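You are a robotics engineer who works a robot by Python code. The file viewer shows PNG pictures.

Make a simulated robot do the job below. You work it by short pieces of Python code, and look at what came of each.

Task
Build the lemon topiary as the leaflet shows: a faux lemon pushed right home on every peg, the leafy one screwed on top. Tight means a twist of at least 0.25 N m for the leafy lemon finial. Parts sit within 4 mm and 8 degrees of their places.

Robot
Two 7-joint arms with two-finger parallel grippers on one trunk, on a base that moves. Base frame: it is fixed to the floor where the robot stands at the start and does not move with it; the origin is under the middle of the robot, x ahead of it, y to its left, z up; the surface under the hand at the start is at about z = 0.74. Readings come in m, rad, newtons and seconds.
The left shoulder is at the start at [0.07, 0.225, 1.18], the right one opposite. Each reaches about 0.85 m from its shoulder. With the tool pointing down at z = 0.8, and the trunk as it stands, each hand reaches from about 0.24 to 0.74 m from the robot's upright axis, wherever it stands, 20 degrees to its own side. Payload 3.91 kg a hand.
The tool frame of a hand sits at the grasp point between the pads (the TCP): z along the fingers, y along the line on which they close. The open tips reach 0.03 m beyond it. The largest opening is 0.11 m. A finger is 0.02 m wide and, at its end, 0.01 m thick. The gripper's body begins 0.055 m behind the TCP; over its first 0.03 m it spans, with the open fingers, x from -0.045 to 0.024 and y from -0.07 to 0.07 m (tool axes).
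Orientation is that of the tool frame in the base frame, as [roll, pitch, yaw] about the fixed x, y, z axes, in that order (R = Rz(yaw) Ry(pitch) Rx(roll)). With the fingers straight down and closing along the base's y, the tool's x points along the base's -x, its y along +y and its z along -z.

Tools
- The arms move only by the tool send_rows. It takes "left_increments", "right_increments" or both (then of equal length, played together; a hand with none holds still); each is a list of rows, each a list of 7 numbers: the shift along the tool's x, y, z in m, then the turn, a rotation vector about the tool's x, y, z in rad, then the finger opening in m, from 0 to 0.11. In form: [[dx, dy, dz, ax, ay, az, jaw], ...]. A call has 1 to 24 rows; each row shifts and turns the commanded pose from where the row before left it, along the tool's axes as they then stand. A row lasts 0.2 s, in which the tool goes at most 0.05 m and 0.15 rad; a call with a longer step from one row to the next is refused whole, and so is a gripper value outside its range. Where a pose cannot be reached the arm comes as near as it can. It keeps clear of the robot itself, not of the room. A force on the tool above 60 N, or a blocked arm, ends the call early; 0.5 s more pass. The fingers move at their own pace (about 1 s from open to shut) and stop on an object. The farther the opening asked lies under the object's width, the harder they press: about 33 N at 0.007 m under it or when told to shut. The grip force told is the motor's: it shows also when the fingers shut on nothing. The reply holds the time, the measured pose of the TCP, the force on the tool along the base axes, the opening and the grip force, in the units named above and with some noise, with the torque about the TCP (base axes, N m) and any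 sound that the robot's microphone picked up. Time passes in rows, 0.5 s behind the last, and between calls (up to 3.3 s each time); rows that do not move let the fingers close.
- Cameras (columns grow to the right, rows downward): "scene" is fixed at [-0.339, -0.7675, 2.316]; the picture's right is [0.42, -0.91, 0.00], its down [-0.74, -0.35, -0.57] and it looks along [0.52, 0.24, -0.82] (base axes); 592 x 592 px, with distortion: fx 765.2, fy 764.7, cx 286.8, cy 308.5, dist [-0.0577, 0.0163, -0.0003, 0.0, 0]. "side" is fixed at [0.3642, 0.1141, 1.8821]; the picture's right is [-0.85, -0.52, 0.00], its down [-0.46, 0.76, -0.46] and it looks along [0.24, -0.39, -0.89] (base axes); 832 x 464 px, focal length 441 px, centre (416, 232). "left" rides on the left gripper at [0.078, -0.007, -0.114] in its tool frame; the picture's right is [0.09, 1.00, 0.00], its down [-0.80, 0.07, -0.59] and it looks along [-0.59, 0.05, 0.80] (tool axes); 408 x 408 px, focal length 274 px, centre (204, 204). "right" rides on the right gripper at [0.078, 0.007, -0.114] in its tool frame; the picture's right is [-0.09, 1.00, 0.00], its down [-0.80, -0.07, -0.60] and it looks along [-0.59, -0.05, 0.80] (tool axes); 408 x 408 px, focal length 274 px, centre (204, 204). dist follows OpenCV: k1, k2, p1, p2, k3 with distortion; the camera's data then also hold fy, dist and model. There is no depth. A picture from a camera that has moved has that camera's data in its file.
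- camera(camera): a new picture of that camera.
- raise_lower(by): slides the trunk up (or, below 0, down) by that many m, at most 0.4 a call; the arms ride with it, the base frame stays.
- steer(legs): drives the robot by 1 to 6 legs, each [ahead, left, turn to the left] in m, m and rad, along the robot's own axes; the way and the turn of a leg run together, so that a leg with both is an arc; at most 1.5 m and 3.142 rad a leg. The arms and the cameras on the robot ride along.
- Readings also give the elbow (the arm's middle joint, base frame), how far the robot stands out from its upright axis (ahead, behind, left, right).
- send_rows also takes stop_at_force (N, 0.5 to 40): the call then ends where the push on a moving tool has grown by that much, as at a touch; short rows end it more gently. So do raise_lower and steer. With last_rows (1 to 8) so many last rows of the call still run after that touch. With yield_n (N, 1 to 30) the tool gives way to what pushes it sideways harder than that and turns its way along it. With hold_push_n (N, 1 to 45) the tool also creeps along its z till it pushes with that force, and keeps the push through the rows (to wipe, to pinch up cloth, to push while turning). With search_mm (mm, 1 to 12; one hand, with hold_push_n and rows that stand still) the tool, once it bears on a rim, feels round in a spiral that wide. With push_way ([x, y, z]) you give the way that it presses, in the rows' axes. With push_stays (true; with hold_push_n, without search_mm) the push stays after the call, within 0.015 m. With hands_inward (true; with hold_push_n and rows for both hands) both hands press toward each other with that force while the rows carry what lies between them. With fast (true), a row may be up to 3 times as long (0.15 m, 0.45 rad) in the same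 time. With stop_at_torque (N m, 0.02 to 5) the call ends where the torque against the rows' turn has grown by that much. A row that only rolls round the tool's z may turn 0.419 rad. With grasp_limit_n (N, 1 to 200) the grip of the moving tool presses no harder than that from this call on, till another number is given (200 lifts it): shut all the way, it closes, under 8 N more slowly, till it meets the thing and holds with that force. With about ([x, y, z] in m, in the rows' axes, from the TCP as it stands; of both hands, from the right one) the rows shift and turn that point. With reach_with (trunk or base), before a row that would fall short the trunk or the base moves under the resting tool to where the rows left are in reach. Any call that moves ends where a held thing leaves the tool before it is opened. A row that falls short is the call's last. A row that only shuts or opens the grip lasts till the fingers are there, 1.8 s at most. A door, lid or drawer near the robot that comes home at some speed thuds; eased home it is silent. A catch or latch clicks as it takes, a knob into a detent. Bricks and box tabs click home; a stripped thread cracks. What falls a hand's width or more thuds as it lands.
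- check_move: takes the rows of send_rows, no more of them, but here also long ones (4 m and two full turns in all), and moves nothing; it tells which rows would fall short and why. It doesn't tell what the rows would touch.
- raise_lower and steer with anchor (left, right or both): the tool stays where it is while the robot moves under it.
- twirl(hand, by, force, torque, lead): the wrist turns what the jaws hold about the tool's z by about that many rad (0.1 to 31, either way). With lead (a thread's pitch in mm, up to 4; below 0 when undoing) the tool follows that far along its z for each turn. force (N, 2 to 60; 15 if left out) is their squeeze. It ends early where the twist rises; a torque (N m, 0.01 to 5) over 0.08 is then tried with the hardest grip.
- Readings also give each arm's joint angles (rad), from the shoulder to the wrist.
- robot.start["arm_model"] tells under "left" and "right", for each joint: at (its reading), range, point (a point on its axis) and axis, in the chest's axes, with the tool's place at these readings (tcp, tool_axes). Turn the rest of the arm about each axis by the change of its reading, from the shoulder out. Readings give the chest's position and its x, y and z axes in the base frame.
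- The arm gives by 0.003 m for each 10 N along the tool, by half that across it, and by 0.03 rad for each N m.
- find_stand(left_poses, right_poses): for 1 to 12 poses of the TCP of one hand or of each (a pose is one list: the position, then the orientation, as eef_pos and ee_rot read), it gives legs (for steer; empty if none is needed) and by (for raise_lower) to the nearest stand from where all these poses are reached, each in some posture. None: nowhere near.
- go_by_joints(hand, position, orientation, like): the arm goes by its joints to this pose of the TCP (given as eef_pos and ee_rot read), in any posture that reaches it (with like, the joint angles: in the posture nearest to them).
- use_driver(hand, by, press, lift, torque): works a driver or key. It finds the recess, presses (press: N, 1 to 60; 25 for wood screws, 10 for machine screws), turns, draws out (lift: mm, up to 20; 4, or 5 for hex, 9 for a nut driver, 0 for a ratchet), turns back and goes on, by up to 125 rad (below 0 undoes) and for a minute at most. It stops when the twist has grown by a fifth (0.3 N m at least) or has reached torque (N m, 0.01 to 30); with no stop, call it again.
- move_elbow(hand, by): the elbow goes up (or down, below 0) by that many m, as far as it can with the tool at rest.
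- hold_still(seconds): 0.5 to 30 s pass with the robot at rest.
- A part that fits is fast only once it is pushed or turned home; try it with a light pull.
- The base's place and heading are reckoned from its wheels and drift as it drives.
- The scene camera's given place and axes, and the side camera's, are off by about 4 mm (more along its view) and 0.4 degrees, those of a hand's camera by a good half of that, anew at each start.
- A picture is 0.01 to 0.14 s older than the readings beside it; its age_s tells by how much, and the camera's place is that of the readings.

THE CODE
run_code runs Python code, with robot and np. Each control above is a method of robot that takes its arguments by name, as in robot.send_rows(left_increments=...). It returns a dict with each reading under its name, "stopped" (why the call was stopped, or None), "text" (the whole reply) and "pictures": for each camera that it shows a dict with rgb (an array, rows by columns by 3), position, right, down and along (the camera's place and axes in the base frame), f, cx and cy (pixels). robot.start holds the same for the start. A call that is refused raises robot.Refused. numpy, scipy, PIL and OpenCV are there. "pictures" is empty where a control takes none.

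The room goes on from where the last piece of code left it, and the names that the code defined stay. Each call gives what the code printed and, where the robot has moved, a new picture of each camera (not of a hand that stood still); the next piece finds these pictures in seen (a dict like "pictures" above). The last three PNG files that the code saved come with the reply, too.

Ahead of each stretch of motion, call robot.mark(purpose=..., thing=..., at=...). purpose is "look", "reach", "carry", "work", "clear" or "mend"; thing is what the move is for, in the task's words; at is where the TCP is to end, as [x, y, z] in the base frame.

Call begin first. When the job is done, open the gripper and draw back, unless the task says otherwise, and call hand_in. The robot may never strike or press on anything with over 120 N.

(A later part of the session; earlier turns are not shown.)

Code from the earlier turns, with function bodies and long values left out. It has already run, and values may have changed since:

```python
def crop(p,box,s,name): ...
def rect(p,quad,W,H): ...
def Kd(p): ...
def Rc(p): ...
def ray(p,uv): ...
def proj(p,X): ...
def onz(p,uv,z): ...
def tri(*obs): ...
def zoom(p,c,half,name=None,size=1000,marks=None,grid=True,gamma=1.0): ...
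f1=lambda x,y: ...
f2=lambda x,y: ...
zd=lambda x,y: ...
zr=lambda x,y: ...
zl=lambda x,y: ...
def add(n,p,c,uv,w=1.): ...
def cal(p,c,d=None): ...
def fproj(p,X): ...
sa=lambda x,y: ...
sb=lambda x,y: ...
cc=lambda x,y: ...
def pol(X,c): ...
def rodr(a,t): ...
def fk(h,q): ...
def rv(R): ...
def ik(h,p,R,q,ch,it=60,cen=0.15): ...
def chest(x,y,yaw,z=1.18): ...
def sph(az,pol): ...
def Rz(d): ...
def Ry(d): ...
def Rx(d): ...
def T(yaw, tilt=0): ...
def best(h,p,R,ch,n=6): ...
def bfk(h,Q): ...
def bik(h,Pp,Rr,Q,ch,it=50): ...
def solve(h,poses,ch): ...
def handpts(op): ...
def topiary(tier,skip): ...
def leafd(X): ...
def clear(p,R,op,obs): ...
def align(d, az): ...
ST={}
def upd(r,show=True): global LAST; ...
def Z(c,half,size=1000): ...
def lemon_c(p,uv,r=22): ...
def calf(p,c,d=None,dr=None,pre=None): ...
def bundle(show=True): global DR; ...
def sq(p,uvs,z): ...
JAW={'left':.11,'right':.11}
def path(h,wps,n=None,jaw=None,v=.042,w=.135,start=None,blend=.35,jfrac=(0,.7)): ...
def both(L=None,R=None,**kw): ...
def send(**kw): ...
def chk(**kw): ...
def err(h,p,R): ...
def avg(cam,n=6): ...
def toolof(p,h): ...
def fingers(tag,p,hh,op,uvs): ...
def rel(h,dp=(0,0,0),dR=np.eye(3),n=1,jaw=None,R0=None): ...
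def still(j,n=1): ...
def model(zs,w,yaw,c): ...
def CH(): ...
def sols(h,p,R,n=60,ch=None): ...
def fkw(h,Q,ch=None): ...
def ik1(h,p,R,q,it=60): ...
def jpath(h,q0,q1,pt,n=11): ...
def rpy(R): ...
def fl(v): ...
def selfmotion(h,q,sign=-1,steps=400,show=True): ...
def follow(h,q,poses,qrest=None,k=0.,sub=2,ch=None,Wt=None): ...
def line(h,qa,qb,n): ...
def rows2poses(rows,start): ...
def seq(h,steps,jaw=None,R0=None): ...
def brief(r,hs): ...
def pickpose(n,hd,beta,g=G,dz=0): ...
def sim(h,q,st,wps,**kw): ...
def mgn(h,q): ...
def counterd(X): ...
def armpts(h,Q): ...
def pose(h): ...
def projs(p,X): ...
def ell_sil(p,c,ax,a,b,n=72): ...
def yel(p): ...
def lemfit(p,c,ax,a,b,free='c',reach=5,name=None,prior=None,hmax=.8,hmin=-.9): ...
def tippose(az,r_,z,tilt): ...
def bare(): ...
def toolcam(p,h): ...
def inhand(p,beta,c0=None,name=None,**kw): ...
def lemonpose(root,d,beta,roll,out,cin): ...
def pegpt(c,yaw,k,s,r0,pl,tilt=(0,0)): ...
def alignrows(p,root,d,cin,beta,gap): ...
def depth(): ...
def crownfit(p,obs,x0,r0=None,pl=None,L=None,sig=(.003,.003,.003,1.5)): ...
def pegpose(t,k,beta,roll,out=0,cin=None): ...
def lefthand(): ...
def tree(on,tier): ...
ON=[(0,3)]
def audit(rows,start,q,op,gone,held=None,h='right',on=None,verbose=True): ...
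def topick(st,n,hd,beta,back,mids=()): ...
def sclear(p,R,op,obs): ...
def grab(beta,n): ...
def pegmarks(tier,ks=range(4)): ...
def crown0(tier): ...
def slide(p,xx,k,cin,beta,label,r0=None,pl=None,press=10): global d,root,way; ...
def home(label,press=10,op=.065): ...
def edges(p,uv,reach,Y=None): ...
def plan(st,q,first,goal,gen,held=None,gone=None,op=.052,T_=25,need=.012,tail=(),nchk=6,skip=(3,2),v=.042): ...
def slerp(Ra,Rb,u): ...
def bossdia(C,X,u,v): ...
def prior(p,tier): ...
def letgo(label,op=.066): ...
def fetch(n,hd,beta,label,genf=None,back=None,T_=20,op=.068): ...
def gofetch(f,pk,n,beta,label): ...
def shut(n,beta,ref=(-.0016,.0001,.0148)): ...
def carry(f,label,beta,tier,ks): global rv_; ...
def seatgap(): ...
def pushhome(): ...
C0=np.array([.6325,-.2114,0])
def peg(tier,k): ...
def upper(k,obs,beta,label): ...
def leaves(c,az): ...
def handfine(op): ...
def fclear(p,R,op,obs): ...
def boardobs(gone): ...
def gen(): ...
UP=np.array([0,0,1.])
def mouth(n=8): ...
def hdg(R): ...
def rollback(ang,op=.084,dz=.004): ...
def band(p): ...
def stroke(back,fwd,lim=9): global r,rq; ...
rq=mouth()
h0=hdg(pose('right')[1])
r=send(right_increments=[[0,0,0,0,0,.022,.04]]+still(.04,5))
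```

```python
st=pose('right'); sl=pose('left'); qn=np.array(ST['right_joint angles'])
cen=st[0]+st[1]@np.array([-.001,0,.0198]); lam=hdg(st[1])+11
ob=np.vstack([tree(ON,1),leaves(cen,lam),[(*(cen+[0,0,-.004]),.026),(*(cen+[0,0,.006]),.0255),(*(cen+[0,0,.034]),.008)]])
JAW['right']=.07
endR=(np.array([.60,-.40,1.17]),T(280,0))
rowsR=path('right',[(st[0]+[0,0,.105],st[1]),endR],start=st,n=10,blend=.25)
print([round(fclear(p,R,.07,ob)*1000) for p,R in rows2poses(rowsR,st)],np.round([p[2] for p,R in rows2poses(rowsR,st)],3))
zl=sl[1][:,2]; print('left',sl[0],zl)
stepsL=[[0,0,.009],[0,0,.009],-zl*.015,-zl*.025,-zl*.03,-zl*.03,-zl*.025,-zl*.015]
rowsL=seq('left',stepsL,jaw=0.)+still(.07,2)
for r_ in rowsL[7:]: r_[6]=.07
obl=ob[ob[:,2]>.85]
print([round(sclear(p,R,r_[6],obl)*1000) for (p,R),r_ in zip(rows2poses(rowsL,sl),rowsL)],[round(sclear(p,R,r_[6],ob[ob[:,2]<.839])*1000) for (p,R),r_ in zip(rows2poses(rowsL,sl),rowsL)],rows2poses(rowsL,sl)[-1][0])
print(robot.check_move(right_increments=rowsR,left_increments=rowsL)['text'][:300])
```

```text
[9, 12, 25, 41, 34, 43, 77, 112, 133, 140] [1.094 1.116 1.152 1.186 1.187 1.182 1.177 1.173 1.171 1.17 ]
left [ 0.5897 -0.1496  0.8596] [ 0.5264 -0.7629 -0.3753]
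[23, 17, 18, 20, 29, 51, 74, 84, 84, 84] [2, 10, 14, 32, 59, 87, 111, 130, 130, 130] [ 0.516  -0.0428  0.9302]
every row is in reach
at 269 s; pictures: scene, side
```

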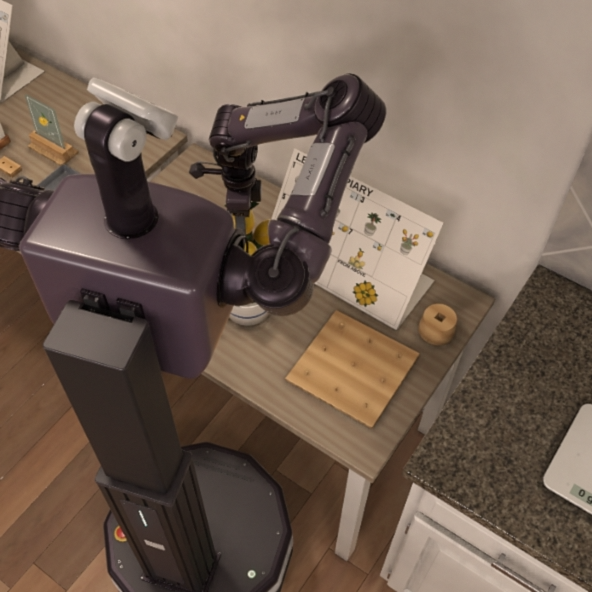

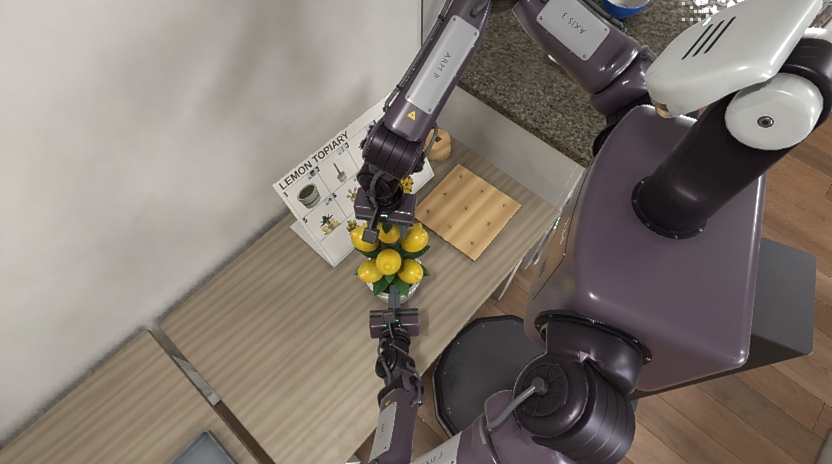

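```python
robot.mark(purpose='clear',thing='leafy lemon finial and pot',at=fl(endR[0]))
r=send(right_increments=still(.07),grasp_limit_n=200)
r=send(right_increments=rowsR,left_increments=rowsL); print([l for l in r['text'].split('\n') if 'sound' in l or 'heard' in l])
sd=avg('side',8); sc=avg('scene',8); lf=avg('left',6)
zoom(sd,(392,250),65,'a.png',size=1040); zoom(sc,(255,250),80,'b.png',size=960); zoom(lf,(204,204),204,'c.png',size=1020,gamma=.8)
```

```text
t 269.7 stopped None
right [ 0.6314 -0.2101  1.086 ] [3.139 0.004 1.96 ] F [0.4, -0.8, -0.3] T [-0.02, -0.01, 0.03] open 0.07 0.0 q [2.039, 0.166, -2.192, 1.834, -0.944, 0.309, -1.78]
t 272.8 stopped None
left [ 0.5178 -0.0421  0.9221] [ 3.133 -1.152 -0.954] F [0.4, -0.7, -0.6] T [-0.01, 0.01, 0.02] open 0.0694 0.0 q [0.791, 1.206, -2.051, 1.848, 0.428, 0.332, -2.375]
right [ 0.5982 -0.4007  1.1699] [-3.138  0.002  1.739] F [0.6, -0.3, -0.3] T [0.0, 0.0, -0.02] open 0.07 0.1 q [2.374, 0.871, -2.269, 2.292, -1.22, 0.337, -1.876]
[]
at 273 s; pictures: scene, right, left, side, a.png, b.png, c.png
```

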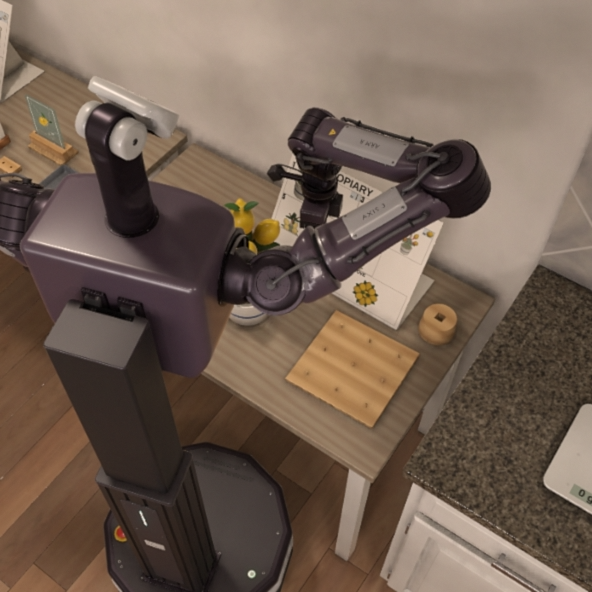

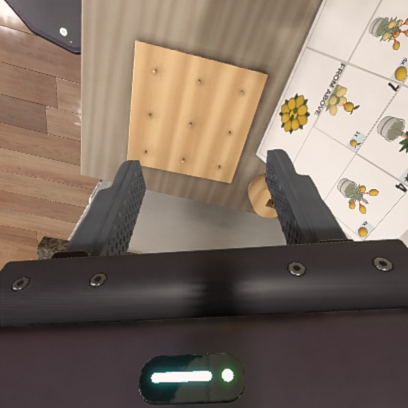

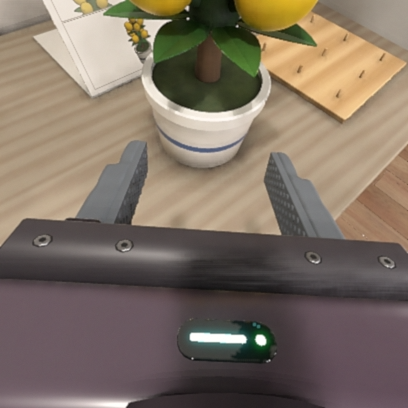

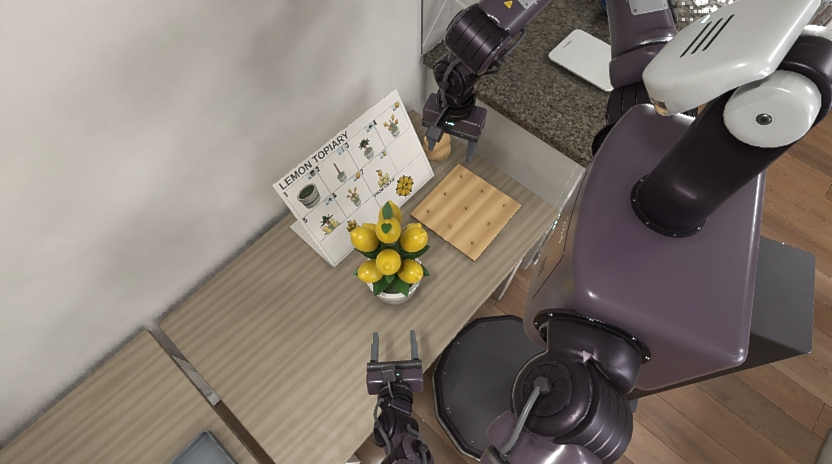

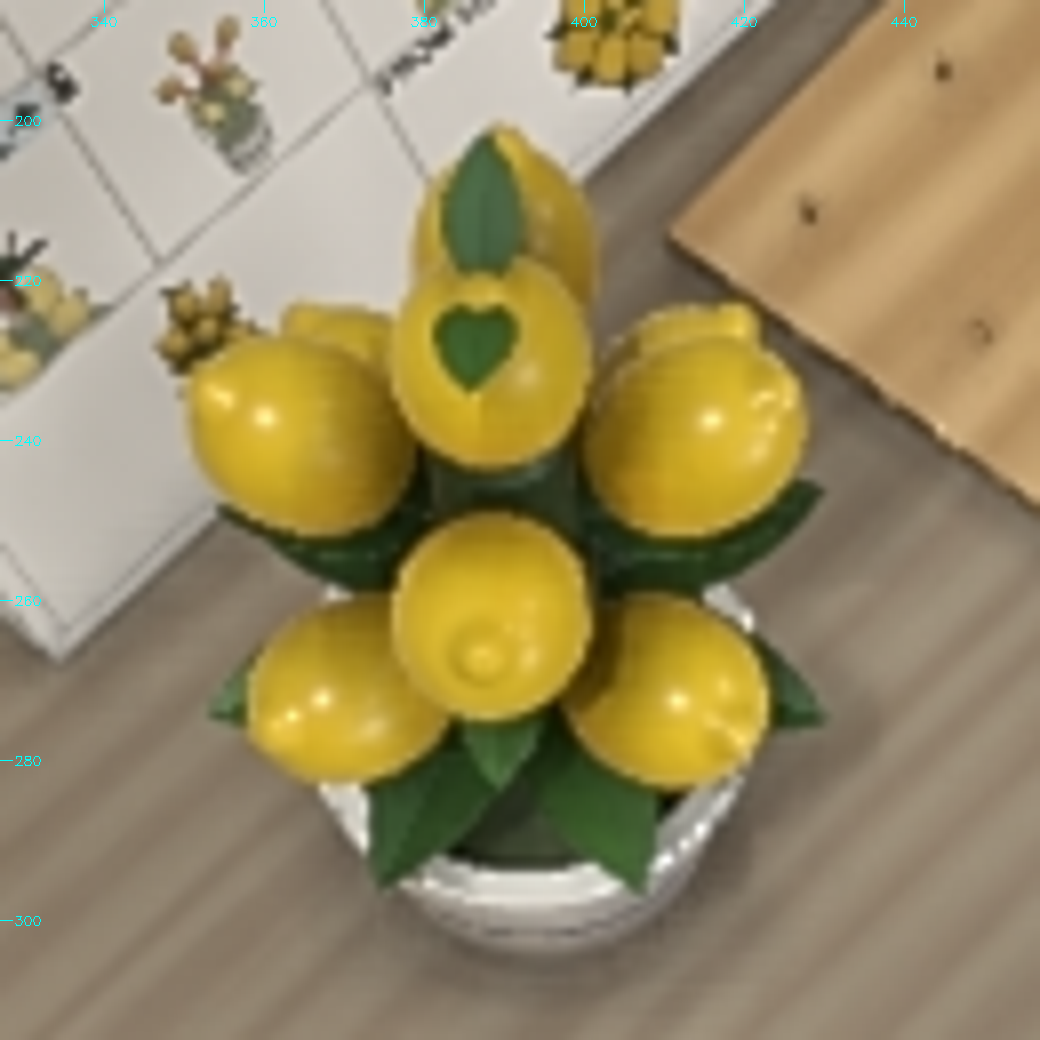

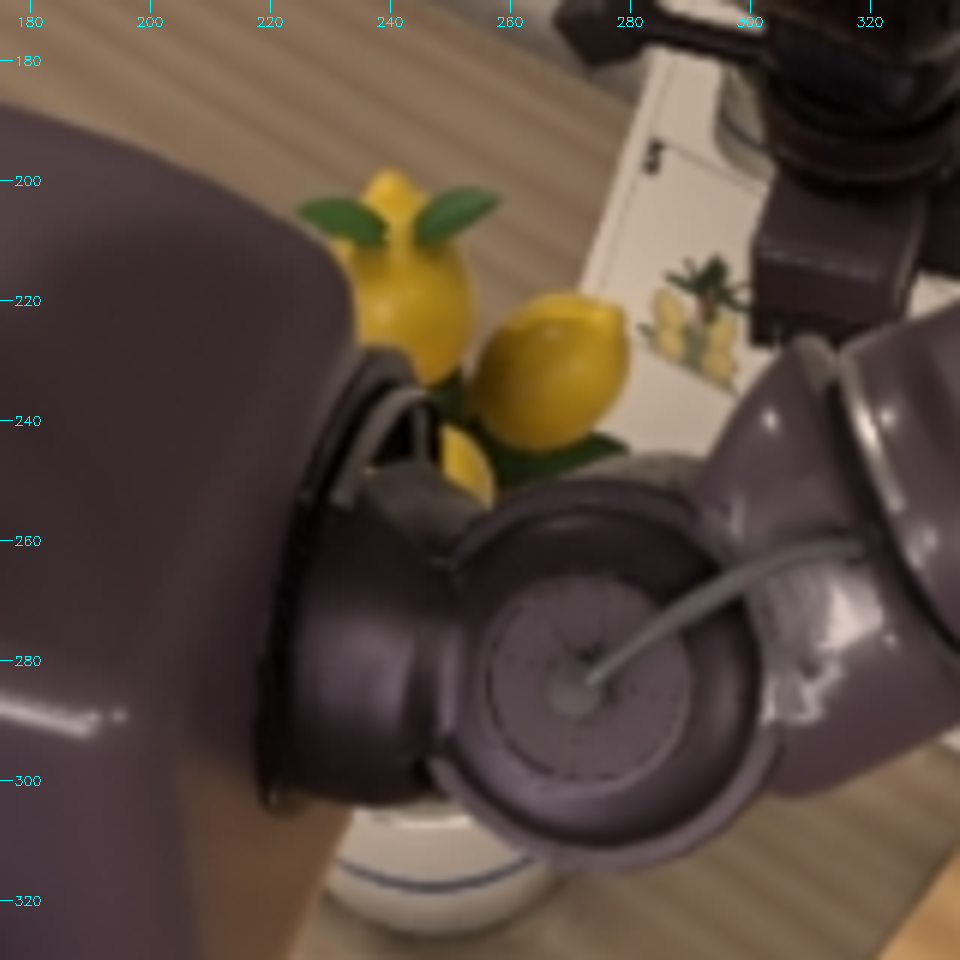

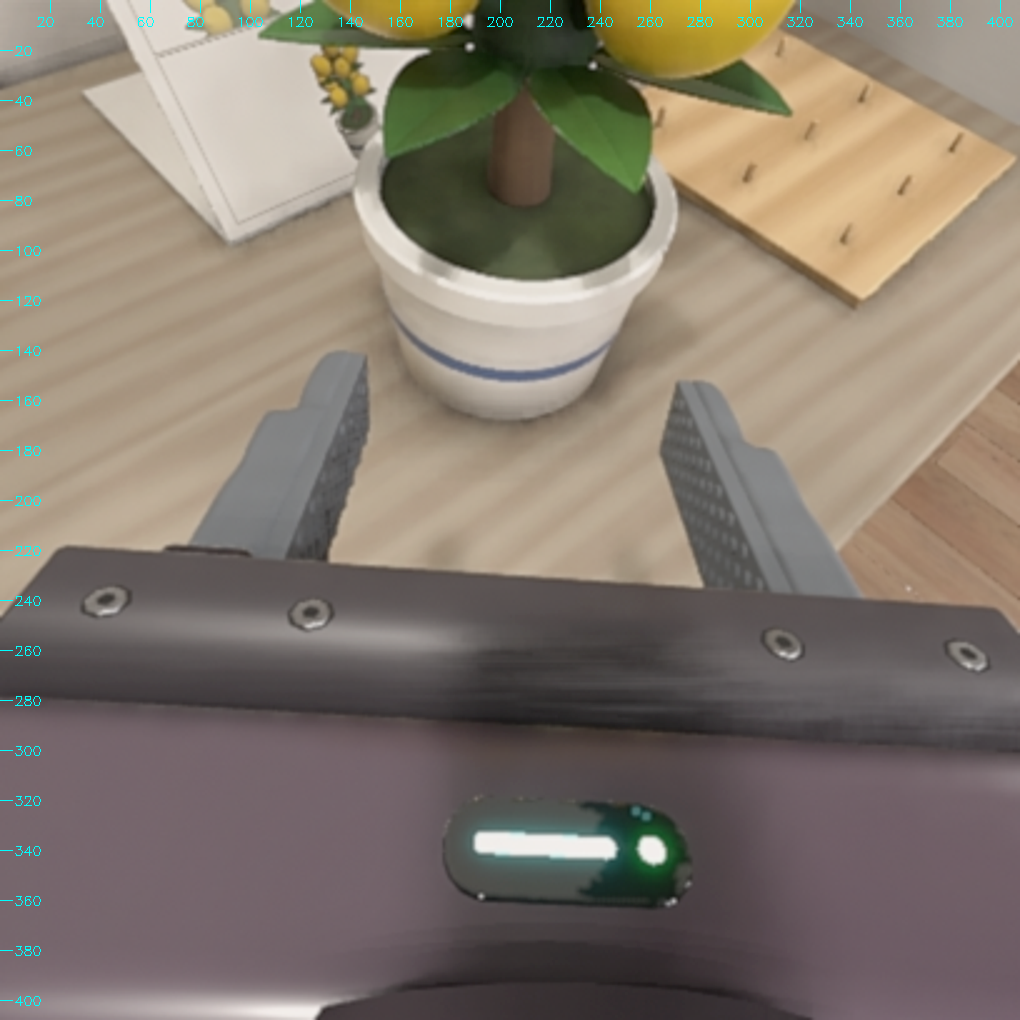

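```python
SDc=calf(sd,'side'); mk=[]
for t in (0,1):
    for k in range(4):
        r_,d_=peg(t,k); mk.append(ell_sil(SDc,r_+d_*.032,d_,.026,.035,40)[0])
mk.append(ell_sil(SDc,np.r_[C0[:2],1.0674],UP,.026,.035,40)[0])
zoom(sd,(392,245),55,'a.png',size=1100,marks=np.vstack(mk))
```

```text
at 273 s; pictures: a.png
```

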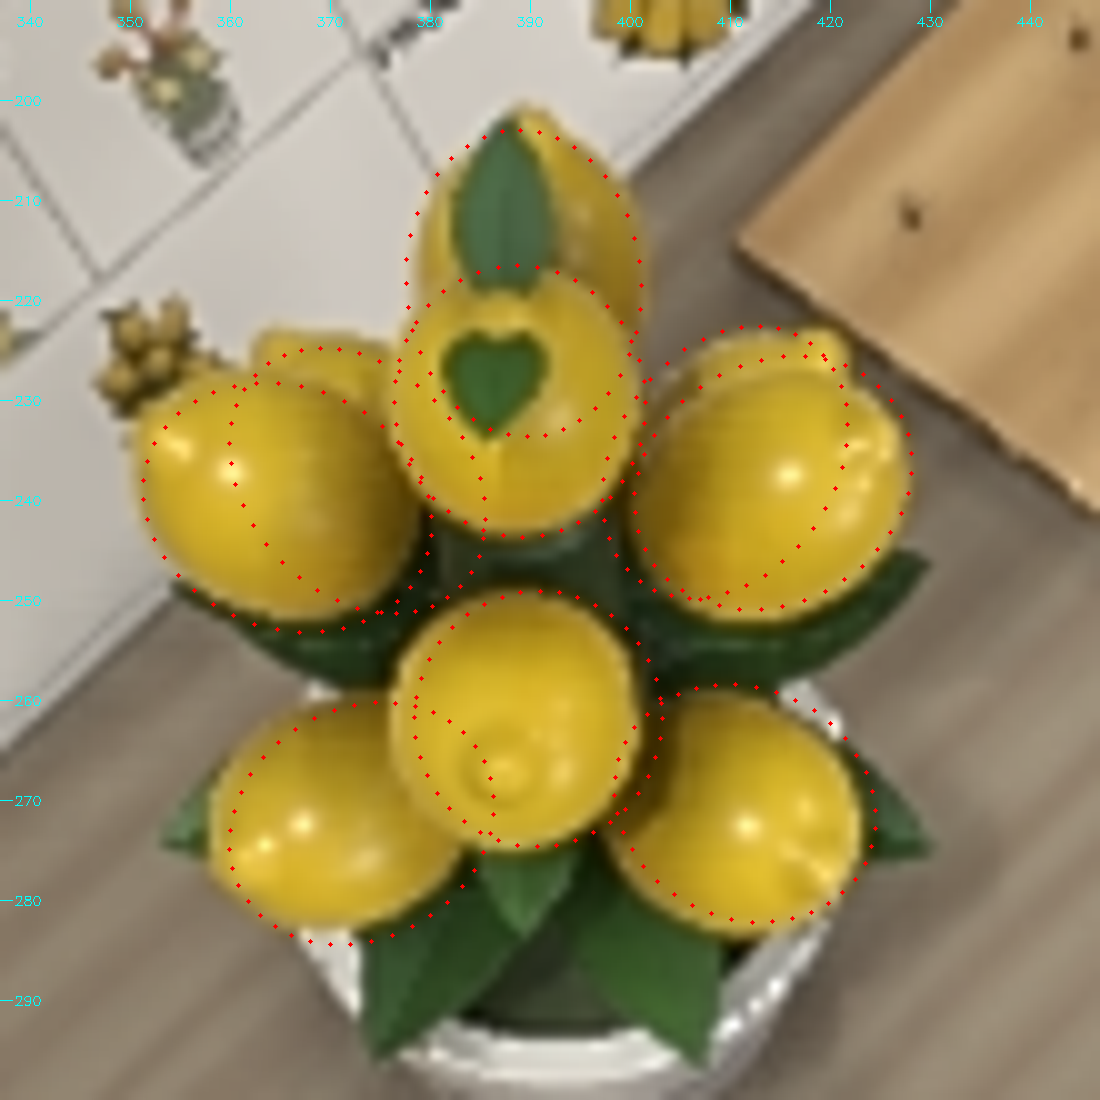

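Request:
hand_in()

```text
Handed in.
```

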